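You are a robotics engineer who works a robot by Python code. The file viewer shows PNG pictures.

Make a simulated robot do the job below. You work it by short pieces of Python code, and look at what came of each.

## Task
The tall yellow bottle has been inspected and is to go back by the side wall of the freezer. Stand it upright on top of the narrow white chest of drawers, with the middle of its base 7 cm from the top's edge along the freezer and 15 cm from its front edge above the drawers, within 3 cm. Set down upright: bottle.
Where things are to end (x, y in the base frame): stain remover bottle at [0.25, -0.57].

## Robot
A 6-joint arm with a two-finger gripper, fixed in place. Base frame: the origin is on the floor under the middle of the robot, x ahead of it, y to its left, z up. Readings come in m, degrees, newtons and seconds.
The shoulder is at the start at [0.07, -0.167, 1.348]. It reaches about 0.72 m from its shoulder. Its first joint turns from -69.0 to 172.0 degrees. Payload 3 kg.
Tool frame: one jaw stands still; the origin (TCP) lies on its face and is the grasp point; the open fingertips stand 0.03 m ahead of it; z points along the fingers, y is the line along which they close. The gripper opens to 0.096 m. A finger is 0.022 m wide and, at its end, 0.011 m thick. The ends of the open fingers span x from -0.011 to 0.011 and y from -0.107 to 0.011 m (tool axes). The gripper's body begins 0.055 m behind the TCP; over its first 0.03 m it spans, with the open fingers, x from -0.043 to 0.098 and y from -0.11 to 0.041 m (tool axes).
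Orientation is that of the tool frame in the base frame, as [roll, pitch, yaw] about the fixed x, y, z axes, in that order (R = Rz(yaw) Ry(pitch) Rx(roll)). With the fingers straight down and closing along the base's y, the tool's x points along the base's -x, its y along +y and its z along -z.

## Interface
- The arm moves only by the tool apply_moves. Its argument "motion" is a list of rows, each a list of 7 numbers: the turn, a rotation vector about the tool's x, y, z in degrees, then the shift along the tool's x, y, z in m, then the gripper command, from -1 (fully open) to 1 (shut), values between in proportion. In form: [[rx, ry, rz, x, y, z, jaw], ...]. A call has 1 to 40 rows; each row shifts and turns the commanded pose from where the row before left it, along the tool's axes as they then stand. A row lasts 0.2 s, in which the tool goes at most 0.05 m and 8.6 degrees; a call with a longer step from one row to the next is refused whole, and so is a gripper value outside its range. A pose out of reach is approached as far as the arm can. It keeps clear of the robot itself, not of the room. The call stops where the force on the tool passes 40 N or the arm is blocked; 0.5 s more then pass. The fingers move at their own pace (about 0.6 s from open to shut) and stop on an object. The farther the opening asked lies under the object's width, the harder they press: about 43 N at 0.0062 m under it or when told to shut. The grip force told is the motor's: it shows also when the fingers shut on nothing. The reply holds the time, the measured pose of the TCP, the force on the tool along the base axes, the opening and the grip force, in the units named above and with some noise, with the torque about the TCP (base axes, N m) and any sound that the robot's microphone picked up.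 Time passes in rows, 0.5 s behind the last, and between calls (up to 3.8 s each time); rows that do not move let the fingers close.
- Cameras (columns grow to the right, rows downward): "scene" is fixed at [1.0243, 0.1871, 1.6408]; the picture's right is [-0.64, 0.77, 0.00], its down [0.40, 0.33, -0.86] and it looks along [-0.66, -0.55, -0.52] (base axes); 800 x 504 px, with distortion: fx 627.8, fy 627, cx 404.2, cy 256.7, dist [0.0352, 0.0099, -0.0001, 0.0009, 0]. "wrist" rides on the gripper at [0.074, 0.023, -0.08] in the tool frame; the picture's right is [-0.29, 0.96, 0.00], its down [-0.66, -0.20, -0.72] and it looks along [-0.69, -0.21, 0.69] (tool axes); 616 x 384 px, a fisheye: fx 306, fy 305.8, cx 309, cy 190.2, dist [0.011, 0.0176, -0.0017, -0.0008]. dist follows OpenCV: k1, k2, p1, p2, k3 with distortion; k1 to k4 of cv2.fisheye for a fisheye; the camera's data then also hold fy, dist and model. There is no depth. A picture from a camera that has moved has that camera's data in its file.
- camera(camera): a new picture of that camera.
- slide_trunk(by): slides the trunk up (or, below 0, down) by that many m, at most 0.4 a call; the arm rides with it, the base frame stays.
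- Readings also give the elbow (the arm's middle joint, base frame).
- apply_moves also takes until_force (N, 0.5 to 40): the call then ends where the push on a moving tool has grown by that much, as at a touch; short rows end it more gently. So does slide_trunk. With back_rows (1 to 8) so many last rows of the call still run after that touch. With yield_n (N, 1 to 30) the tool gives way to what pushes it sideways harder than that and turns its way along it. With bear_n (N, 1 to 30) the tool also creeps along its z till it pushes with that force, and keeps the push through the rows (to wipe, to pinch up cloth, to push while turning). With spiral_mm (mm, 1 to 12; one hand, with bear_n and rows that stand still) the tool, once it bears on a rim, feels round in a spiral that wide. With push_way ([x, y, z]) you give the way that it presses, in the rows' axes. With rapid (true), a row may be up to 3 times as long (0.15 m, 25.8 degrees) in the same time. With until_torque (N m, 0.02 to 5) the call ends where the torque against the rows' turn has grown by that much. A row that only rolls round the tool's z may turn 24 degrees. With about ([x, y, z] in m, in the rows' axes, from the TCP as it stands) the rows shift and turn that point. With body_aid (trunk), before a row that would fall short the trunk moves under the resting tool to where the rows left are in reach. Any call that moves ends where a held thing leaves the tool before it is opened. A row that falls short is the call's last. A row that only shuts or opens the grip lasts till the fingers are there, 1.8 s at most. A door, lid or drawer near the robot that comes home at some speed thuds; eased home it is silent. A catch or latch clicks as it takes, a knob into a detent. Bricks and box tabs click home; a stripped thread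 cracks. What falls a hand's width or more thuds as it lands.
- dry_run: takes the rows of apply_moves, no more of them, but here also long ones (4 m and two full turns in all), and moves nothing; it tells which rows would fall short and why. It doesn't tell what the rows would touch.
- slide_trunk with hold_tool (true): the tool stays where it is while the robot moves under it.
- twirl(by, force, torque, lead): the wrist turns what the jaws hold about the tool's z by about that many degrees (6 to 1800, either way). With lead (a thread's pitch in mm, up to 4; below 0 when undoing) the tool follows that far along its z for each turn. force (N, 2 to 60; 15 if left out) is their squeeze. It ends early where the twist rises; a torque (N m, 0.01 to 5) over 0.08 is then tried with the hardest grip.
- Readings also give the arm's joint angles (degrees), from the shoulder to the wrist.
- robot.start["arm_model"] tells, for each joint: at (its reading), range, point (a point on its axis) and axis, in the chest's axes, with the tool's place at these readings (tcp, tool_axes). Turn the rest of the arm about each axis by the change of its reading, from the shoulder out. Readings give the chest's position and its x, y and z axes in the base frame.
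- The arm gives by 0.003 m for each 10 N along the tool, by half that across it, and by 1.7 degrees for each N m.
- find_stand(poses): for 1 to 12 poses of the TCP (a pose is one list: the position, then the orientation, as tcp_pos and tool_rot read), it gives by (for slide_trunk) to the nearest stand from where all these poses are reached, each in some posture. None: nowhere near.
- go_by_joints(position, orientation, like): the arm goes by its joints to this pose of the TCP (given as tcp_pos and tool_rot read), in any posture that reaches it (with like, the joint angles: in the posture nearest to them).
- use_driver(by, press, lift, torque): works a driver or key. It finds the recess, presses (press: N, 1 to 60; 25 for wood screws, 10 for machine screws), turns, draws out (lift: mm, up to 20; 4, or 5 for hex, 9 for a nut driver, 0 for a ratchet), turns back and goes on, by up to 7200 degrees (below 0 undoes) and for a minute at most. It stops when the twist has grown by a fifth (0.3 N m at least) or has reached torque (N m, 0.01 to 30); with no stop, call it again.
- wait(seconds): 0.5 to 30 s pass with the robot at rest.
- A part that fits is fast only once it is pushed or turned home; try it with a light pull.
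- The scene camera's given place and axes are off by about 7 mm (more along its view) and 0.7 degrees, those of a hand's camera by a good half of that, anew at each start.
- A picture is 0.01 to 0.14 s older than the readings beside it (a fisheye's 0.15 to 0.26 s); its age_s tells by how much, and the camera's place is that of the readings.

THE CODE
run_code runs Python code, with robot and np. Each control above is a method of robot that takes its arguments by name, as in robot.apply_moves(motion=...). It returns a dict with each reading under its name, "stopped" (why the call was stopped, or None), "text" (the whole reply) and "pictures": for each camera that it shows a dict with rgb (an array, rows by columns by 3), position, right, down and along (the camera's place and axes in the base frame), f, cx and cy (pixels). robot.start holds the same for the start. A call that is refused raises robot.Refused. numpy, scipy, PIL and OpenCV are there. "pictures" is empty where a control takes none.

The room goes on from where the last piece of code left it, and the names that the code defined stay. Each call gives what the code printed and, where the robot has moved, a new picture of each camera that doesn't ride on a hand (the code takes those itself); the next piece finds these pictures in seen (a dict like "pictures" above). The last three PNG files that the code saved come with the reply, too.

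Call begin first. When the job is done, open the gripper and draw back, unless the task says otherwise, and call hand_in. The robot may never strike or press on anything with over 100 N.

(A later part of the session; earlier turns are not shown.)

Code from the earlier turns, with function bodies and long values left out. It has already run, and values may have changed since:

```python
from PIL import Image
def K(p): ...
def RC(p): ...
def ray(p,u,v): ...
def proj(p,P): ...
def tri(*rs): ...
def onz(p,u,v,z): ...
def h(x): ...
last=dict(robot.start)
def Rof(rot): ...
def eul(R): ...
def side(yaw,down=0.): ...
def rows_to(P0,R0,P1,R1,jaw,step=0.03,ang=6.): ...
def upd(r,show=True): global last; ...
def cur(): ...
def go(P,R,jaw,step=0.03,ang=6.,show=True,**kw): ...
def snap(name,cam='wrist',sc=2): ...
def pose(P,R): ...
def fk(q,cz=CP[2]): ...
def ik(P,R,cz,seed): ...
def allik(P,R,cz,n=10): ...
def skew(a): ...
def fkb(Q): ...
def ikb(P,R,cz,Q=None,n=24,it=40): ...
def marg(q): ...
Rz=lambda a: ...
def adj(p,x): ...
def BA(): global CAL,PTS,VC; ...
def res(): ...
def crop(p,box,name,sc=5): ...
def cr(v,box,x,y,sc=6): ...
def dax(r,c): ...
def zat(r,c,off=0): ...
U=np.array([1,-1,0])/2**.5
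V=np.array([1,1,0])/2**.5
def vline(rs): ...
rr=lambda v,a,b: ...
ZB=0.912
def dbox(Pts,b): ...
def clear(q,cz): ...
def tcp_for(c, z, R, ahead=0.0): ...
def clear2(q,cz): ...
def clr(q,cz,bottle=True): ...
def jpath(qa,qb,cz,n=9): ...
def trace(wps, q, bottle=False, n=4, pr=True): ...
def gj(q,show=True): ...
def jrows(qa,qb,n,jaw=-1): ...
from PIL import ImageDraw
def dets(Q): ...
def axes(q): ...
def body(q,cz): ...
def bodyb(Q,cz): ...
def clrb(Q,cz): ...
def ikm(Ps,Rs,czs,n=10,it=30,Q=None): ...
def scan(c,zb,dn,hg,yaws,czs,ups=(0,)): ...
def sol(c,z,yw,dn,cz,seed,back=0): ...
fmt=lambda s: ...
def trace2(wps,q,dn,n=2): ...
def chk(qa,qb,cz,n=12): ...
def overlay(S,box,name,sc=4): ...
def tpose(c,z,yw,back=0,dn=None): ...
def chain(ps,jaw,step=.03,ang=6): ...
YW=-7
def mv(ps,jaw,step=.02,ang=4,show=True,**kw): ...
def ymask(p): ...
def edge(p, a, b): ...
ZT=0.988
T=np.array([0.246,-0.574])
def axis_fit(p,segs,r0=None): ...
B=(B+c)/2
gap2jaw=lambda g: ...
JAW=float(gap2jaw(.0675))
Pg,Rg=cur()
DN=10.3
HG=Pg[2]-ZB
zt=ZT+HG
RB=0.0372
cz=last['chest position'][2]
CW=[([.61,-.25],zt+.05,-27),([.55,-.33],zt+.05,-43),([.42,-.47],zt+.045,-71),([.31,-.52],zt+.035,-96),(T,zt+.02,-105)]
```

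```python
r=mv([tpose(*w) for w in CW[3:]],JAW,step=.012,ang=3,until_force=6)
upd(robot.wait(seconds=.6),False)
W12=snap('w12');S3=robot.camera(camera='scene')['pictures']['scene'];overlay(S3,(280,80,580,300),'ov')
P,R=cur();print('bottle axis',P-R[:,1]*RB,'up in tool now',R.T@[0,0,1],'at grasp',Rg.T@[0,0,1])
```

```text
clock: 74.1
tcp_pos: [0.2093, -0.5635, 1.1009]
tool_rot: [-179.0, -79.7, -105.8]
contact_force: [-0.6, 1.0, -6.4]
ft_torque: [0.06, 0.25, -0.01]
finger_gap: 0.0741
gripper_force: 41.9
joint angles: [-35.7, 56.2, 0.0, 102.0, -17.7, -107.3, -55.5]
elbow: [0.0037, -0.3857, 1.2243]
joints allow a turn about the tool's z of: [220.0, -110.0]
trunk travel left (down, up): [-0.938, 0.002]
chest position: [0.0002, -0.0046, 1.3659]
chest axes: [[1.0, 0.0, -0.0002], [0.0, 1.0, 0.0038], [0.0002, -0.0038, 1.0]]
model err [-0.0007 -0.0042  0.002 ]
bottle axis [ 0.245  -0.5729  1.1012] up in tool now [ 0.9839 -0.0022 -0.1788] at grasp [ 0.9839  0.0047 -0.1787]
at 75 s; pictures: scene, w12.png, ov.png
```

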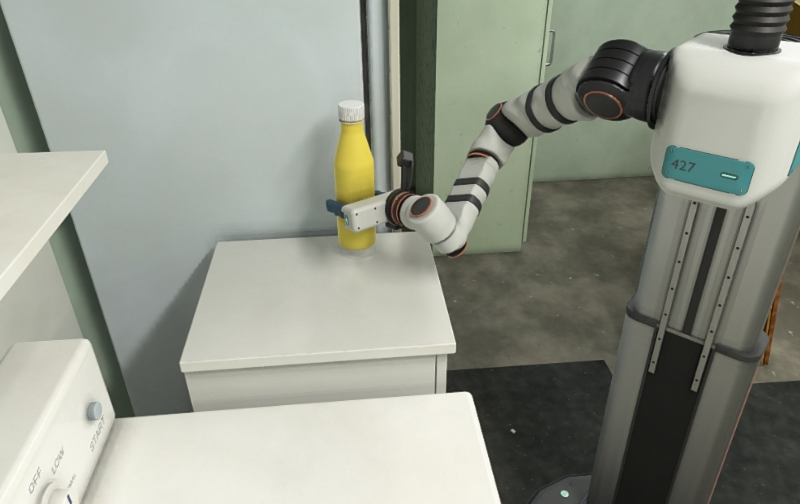

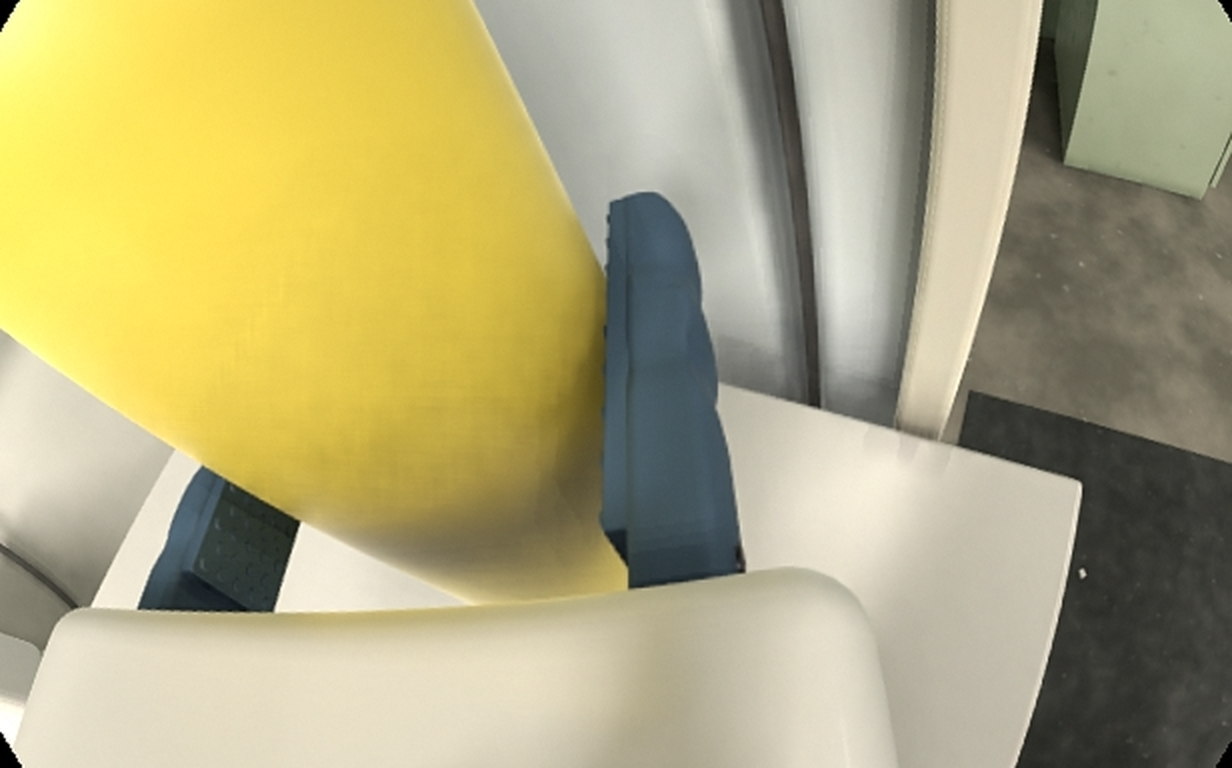

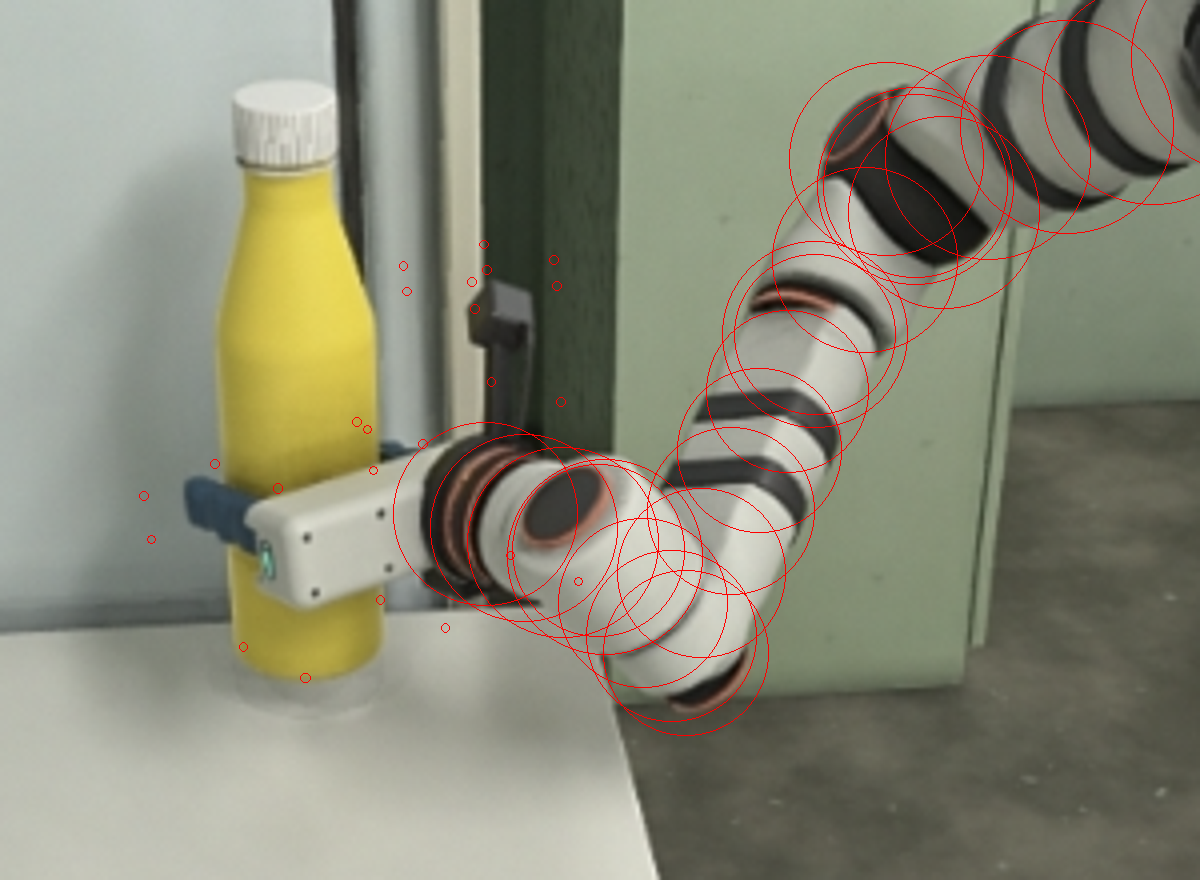

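```python
pc=adj(W12,CAL[6:]);ff=onz(pc,h(1081),h(483),ZT);print('FF from here',ff,PTS['FF'])
a=P-R[:,1]*RB;print('from front %.3f from freezer edge %.3f'%((a-ff)@U,(a-ff)@V))
r=mv([tpose(T,zt+.008,-105)],JAW,step=.004,until_force=3)
if r and not r['stopped']:
    P,R=cur()
    rows=rows_to(P,R,P-[0,0,.018],R,JAW,step=.001)
    upd(robot.apply_moves(motion=rows,until_force=4))
upd(robot.wait(seconds=1.0));print('expected z',zt)
```

```text
FF from here [ 0.0885 -0.5189  0.988 ] [ 0.0895 -0.5189  0.9886]
from front 0.149 from freezer edge 0.073
clock: 76.6
tcp_pos: [0.2099, -0.5643, 1.0875]
tool_rot: [-179.0, -79.7, -105.7]
contact_force: [-0.4, 0.1, -5.5]
ft_torque: [0.07, 0.23, 0.02]
finger_gap: 0.0741
gripper_force: 42.4
joint angles: [-31.9, 50.6, 0.0, 97.8, -23.5, -104.1, -58.7]
elbow: [0.0048, -0.372, 1.2085]
joints allow a turn about the tool's z of: [230.0, -110.0]
trunk travel left (down, up): [-0.938, 0.002]
chest position: [0.0001, -0.0046, 1.366]
chest axes: [[1.0, 0.0, -0.0001], [0.0, 1.0, 0.0037], [0.0001, -0.0037, 1.0]]
clock: 79.7
tcp_pos: [0.2108, -0.5661, 1.0794]
tool_rot: [-178.7, -79.8, -106.5]
contact_force: [1.6, 0.4, -3.3]
ft_torque: [0.1, 0.17, -0.01]
finger_gap: 0.0741
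gripper_force: 42.3
joint angles: [-29.3, 47.5, 0.0, 94.7, -26.6, -102.2, -60.0]
elbow: [0.0088, -0.3583, 1.1927]
joints allow a turn about the tool's z of: [230.0, -110.0]
trunk travel left (down, up): [-0.939, 0.001]
chest position: [0.0002, -0.0038, 1.3669]
chest axes: [[1.0, 0.0, 0.0], [0.0, 1.0, 0.0031], [0.0, -0.0031, 1.0]]
stopped in row 13: the force on the tool changed by as much as was asked; the commanded pose now lies on the row's line, as far along as the tool got
clock: 80.7
tcp_pos: [0.2109, -0.566, 1.0794]
tool_rot: [-179.0, -79.9, -106.3]
contact_force: [-0.2, -0.7, -5.3]
mean force: [0.14, -0.08, -4.29]
ft_torque: [0.05, 0.2, -0.01]
finger_gap: 0.0741
gripper_force: 42.6
joint angles: [-29.1, 47.2, 0.0, 94.6, -27.0, -102.2, -60.3]
elbow: [0.004, -0.3591, 1.1925]
trunk travel left (down, up): [-0.939, 0.001]
chest position: [0.0001, -0.0043, 1.3669]
chest axes: [[1.0, -0.0001, 0.0], [0.0001, 1.0, 0.0035], [0.0, -0.0035, 1.0]]
expected z 1.0798
at 81 s; pictures: scene
```

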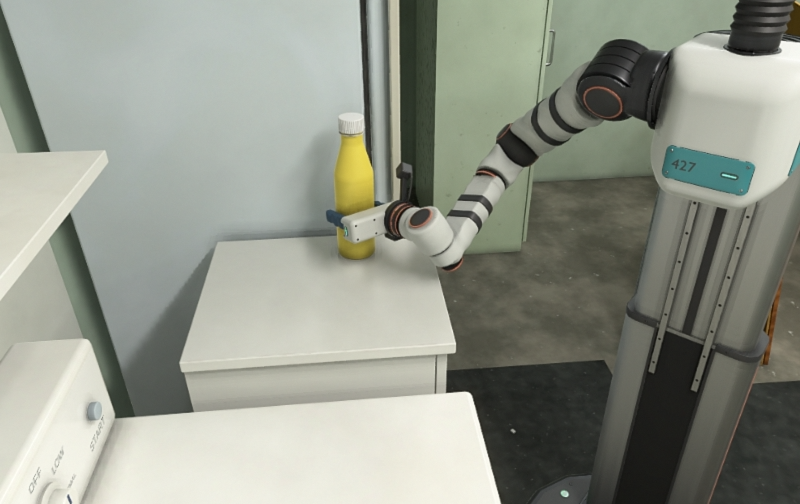

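```python
for i in range(4):
    P,R=cur();d=R.T@[0,0,-.0008]
    upd(robot.apply_moves(motion=[[0,0,0,*map(float,d),JAW]]),False)
    r=upd(robot.wait(seconds=.6),False);print(r['tcp_pos'],r['mean force'],r['ft_torque'])
    if r['mean force'][2]>-1.0: break
```

```text
[0.2108, -0.5656, 1.0794] [-0.83, -0.55, -0.66] [-0.02, 0.15, 0.01]
at 82 s; pictures: scene
```

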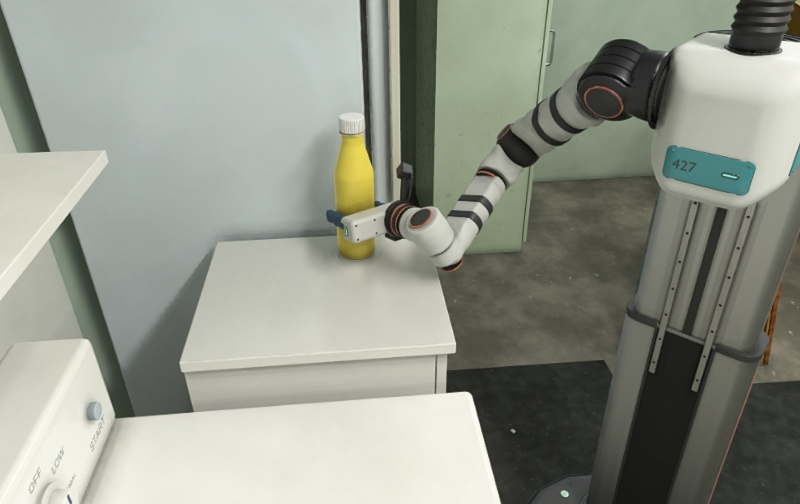

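```python
upd(robot.apply_moves(motion=[[0,0,0,0,0,0,float(gap2jaw(g))] for g in(.072,.076,.080,.086,.096)]))
P,R=cur()
upd(robot.apply_moves(motion=rows_to(P,R,P+R[:,1]*.008+[0,0,.003],R,-1,step=.002),until_force=4))
W13=snap('w13')
c,f=axis_fit(W13,[((395,50),(450,20)),((450,150),(505,120)),((505,250),(560,220)),((35,355),(10,415)),((100,395),(80,458))],T);P,R=cur();print(c,f,'in tool',R.T@(np.r_[c,P[2]]-P))
```

```text
clock: 84.5
tcp_pos: [0.2099, -0.5634, 1.0793]
tool_rot: [-179.1, -79.8, -106.0]
contact_force: [-1.2, 0.7, -0.4]
mean force: [-0.44, -0.13, -0.75]
ft_torque: [0.02, 0.04, 0.0]
finger_gap: 0.0959
gripper_force: 0.1
joint angles: [-29.0, 47.1, 0.0, 94.6, -27.0, -102.1, -60.4]
elbow: [0.0073, -0.3609, 1.1903]
joints allow a turn about the tool's z of: [230.0, -110.0]
trunk travel left (down, up): [-0.938, 0.002]
chest position: [-0.0005, -0.004, 1.3651]
chest axes: [[1.0, 0.0, 0.0006], [0.0, 1.0, 0.0026], [-0.0006, -0.0026, 1.0]]
clock: 85.8
tcp_pos: [0.2019, -0.5619, 1.0799]
tool_rot: [-179.2, -79.8, -106.0]
contact_force: [0.7, -0.2, -0.1]
ft_torque: [0.04, -0.01, 0.01]
finger_gap: 0.0959
gripper_force: 0.2
joint angles: [-32.4, 49.1, 0.0, 96.8, -24.7, -103.3, -58.0]
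elbow: [-0.0012, -0.3675, 1.2009]
joints allow a turn about the tool's z of: [230.0, -110.0]
trunk travel left (down, up): [-0.938, 0.002]
chest position: [-0.0002, -0.004, 1.3651]
chest axes: [[1.0, 0.0, 0.0005], [0.0, 1.0, 0.0026], [-0.0005, -0.0026, 1.0]]
[ 0.2434 -0.5733] [ 0.  0. -0. -0.  0.] in tool [-0.0001 -0.0431  0.0001]
at 86 s; pictures: scene, w13.png
```

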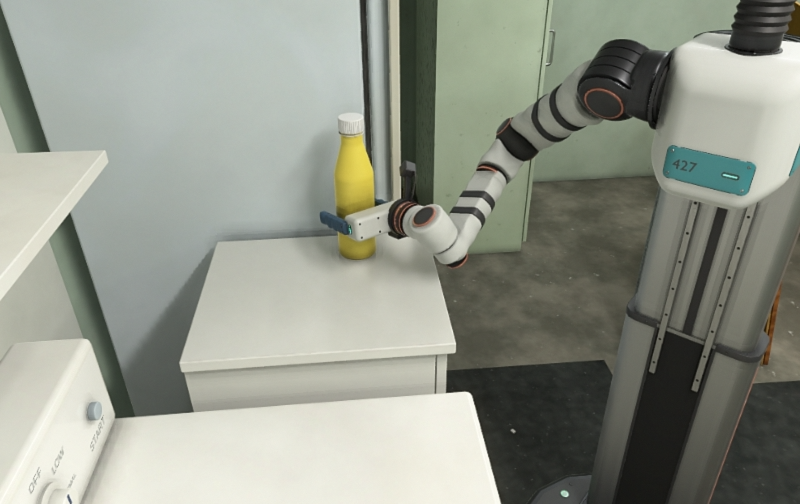

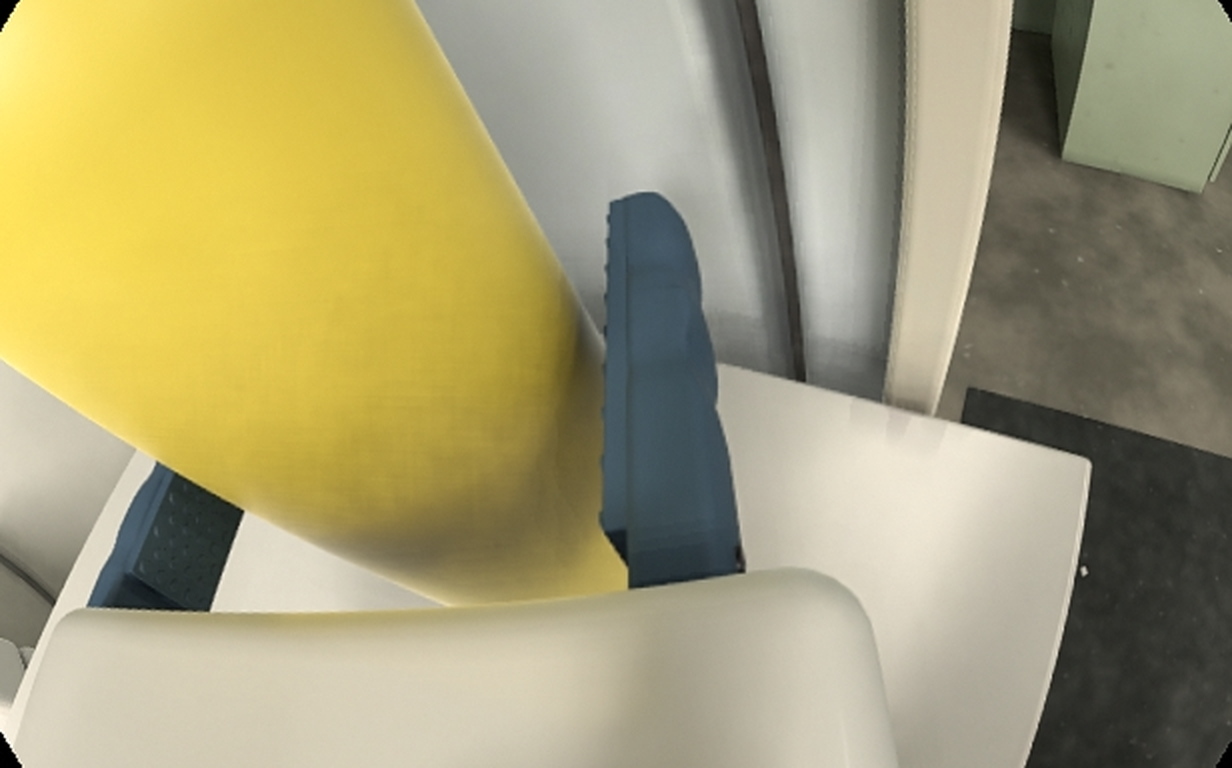

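```python
Tc=np.array([0.2455,-0.573]);yv2=side(-105)[:,1];Tm=Tc+yv2[:2]*.0105
o=trace2([[*Tm,1.082,-105,1.365,0],[*Tm,1.10,-105,1.365,.11],[.33,-.41,1.15,-90,1.365,0]],last['joint angles'],DN,3)
r=mv([tpose(Tm,1.085,-105,.01),tpose(Tm,1.10,-105,.11)],-1,step=.01,until_force=3)
W14=snap('w14')
```

```text
[   0.235   -0.57     1.082 -105.       1.365    0.   ] [-36, 53, 100, -20, -105, -55] m10 a0.036 h0.029 col0.32 det-6.9
[   0.235   -0.57     1.088 -105.       1.365    0.037] [-31, 45, 103, -30, -109, -63] m6 a0.039 h0.061 col0.29 det-8.5
[   0.235   -0.57     1.094 -105.       1.365    0.073] [-26, 36, 105, -41, -111, -72] m4 a0.044 h0.075 col0.26 det-10.1
[   0.235   -0.57     1.1   -105.       1.365    0.11 ] [-21, 26, 107, -52, -111, -80] m4 a0.051 h0.081 col0.22 det-11.5
[   0.267   -0.517    1.117 -100.       1.365    0.073] [-20, 23, 111, -57, -108, -86] m7 a0.069 h0.098 col0.21 det-10.8
[  0.298  -0.463   1.133 -95.      1.365   0.037] [-17, 19, 113, -62, -103, -93] m12 a0.085 h0.114 col0.19 det-10.6
[  0.33   -0.41    1.15  -90.      1.365   0.   ] [-13, 15, 114, -66, -98, -99] m17 a0.100 h0.131 col0.17 det-10.7
clock: 91.2
tcp_pos: [0.2293, -0.4537, 1.1002]
tool_rot: [-179.2, -79.8, -105.9]
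contact_force: [0.0, 0.4, 0.2]
ft_torque: [-0.01, 0.0, 0.0]
finger_gap: 0.0959
gripper_force: 0.2
joint angles: [-20.1, 24.7, 0.0, 105.4, -53.8, -109.9, -79.6]
elbow: [0.0114, -0.2776, 1.1288]
joints allow a turn about the tool's z of: [250.0, -90.0]
trunk travel left (down, up): [-0.938, 0.002]
chest position: [-0.0009, -0.0037, 1.3669]
chest axes: [[1.0, 0.0, 0.0003], [0.0, 1.0, 0.0021], [-0.0003, -0.0021, 1.0]]
at 91 s; pictures: scene, w14.png
```

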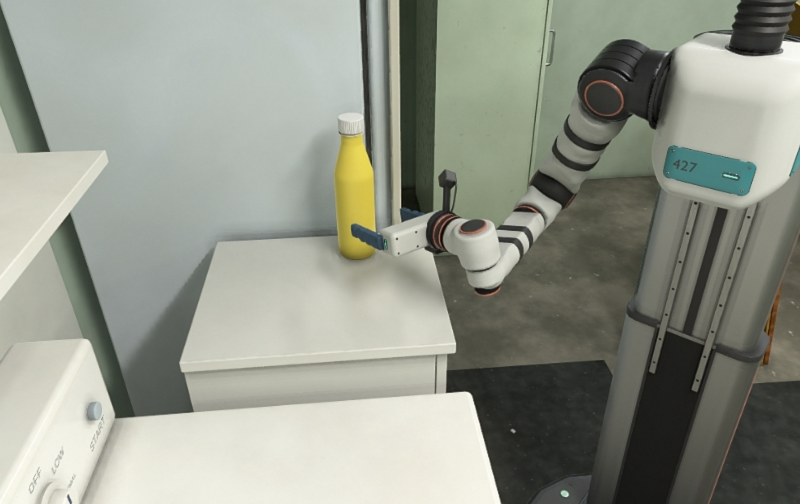

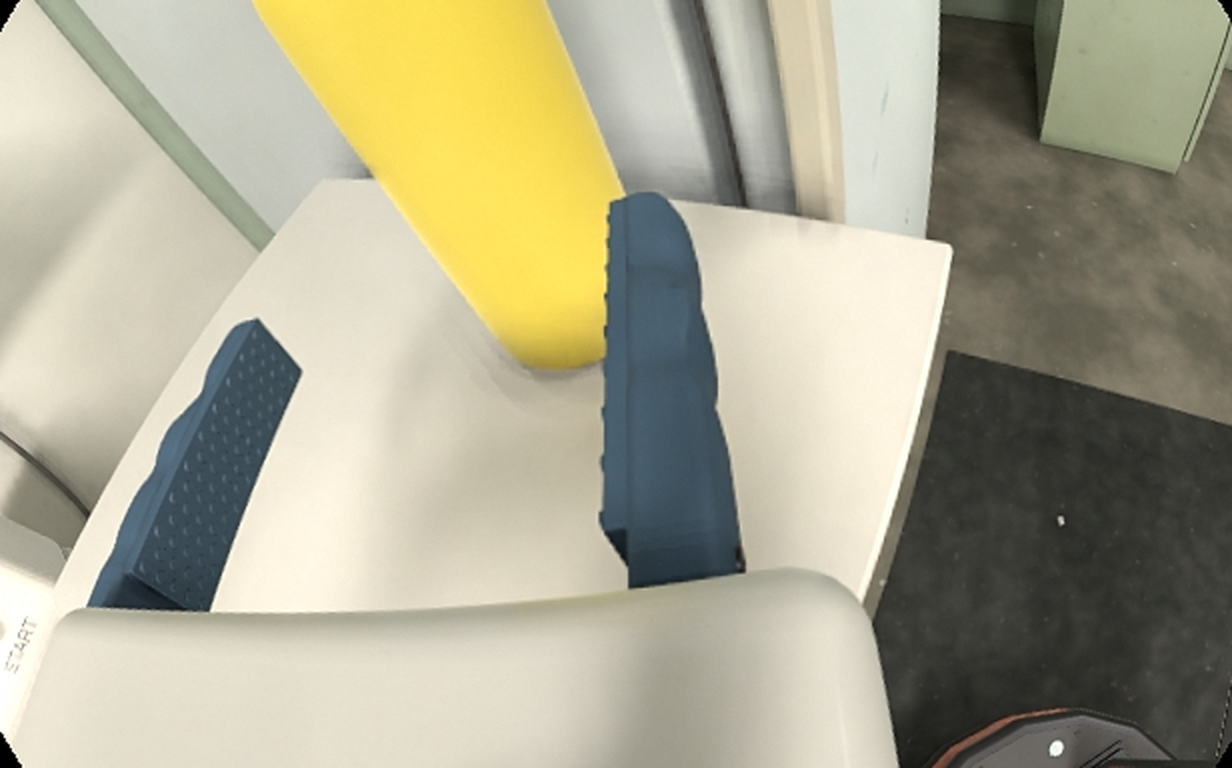

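```python
c,f=axis_fit(W14,[((320,50),(275,80)),((385,140),(335,160)),((450,240),(410,265)),((500,310),(465,335)),((535,30),(580,15)),((565,110),(610,90)),((590,170),(630,150))],T)
pc=adj(W14,CAL[6:]);ff=onz(pc,h(950),h(243),ZT);bf=onz(pc,h(322),h(180),ZT);print(c,f,ff,bf)
a=np.r_[c,ZT];print('from front %.3f, from freezer edge %.3f'%((a-ff)@U,(a-ff)@V))
r=mv([tpose([.38,-.39],1.16,-80)],-1,step=.015,ang=3,until_force=5)
upd(robot.wait(seconds=2),False)
W15=snap('w15');S4=robot.camera(camera='scene')['pictures']['scene'];Sc=adj(S4,CAL[:6])
box=(280,90,460,290);im=Image.fromarray(S4['rgb']).crop(box).resize((900,1000),Image.BICUBIC);d=ImageDraw.Draw(im)
tg=PTS['FF']+.15*U+.07*V
for z,rad in((ZT,.0375),(ZT+.285,.023)):
    d.line([tuple((proj(Sc,[tg[0]+rad*np.cos(t),tg[1]+rad*np.sin(t),z])-box[:2]+.5)*5) for t in np.linspace(0,2*np.pi,40)],fill='red')
im.save('fin.png')
```

```text
[ 0.2465 -0.5745] [ 0.0004  0.0001 -0.0001 -0.0004 -0.     -0.0001  0.0001] [ 0.0883 -0.5215  0.988 ] [ 0.4019 -0.8307  0.988 ]
from front 0.149, from freezer edge 0.074
clock: 97.3
tcp_pos: [0.3426, -0.3988, 1.1604]
tool_rot: [179.6, -79.6, -79.6]
contact_force: [0.8, 0.3, -0.3]
ft_torque: [-0.02, 0.01, 0.04]
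finger_gap: 0.0959
gripper_force: 0.1
joint angles: [-7.7, 9.7, 0.0, 111.5, -68.7, -86.3, -104.5]
elbow: [0.0628, -0.21, 1.0993]
joints allow a turn about the tool's z of: [270.0, -60.0]
trunk travel left (down, up): [-0.938, 0.002]
chest position: [0.0003, -0.0028, 1.3664]
chest axes: [[1.0, 0.0, -0.0002], [0.0, 1.0, 0.0017], [0.0002, -0.0017, 1.0]]
at 99 s; pictures: scene, w15.png, fin.png
```

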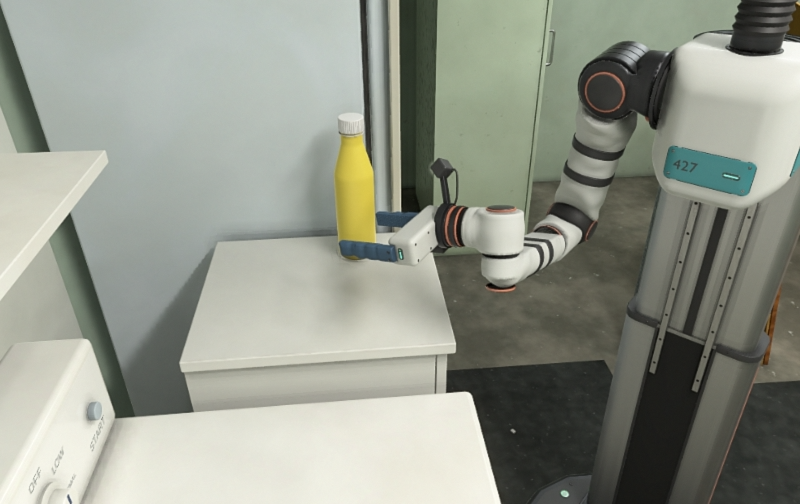

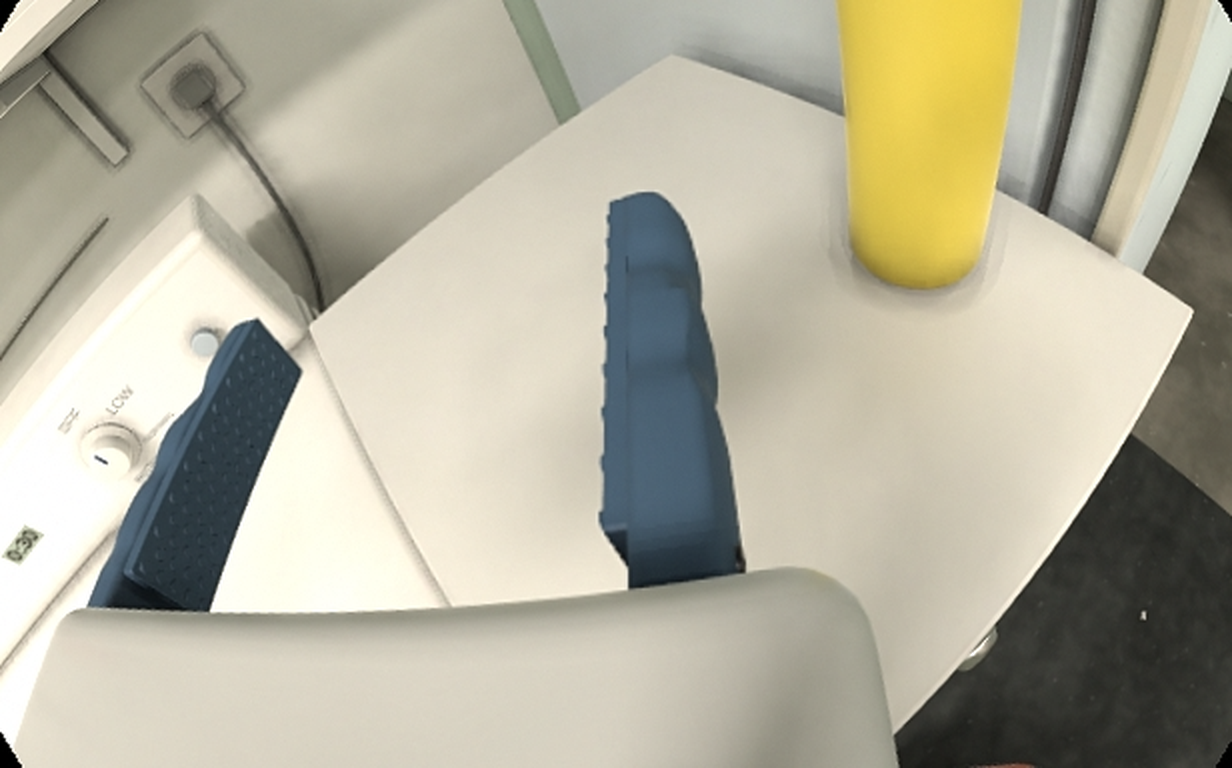

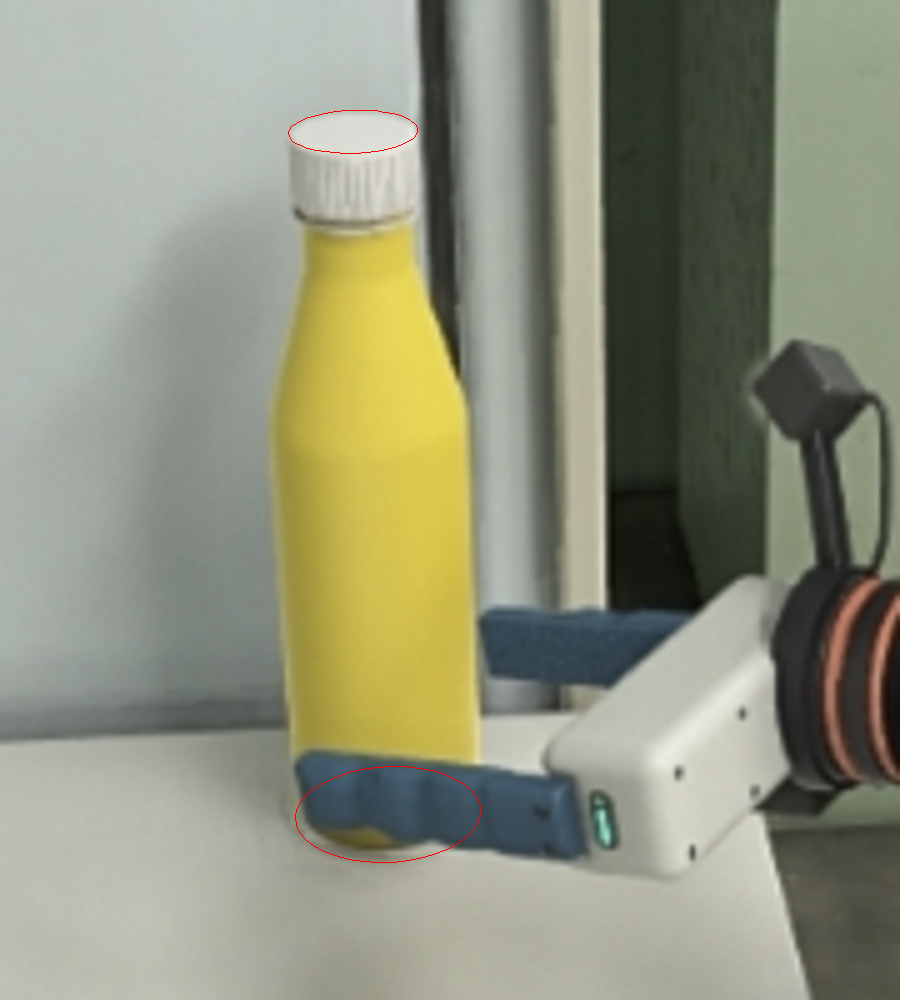

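Request:
hand_in()

```text
Handed in.
```

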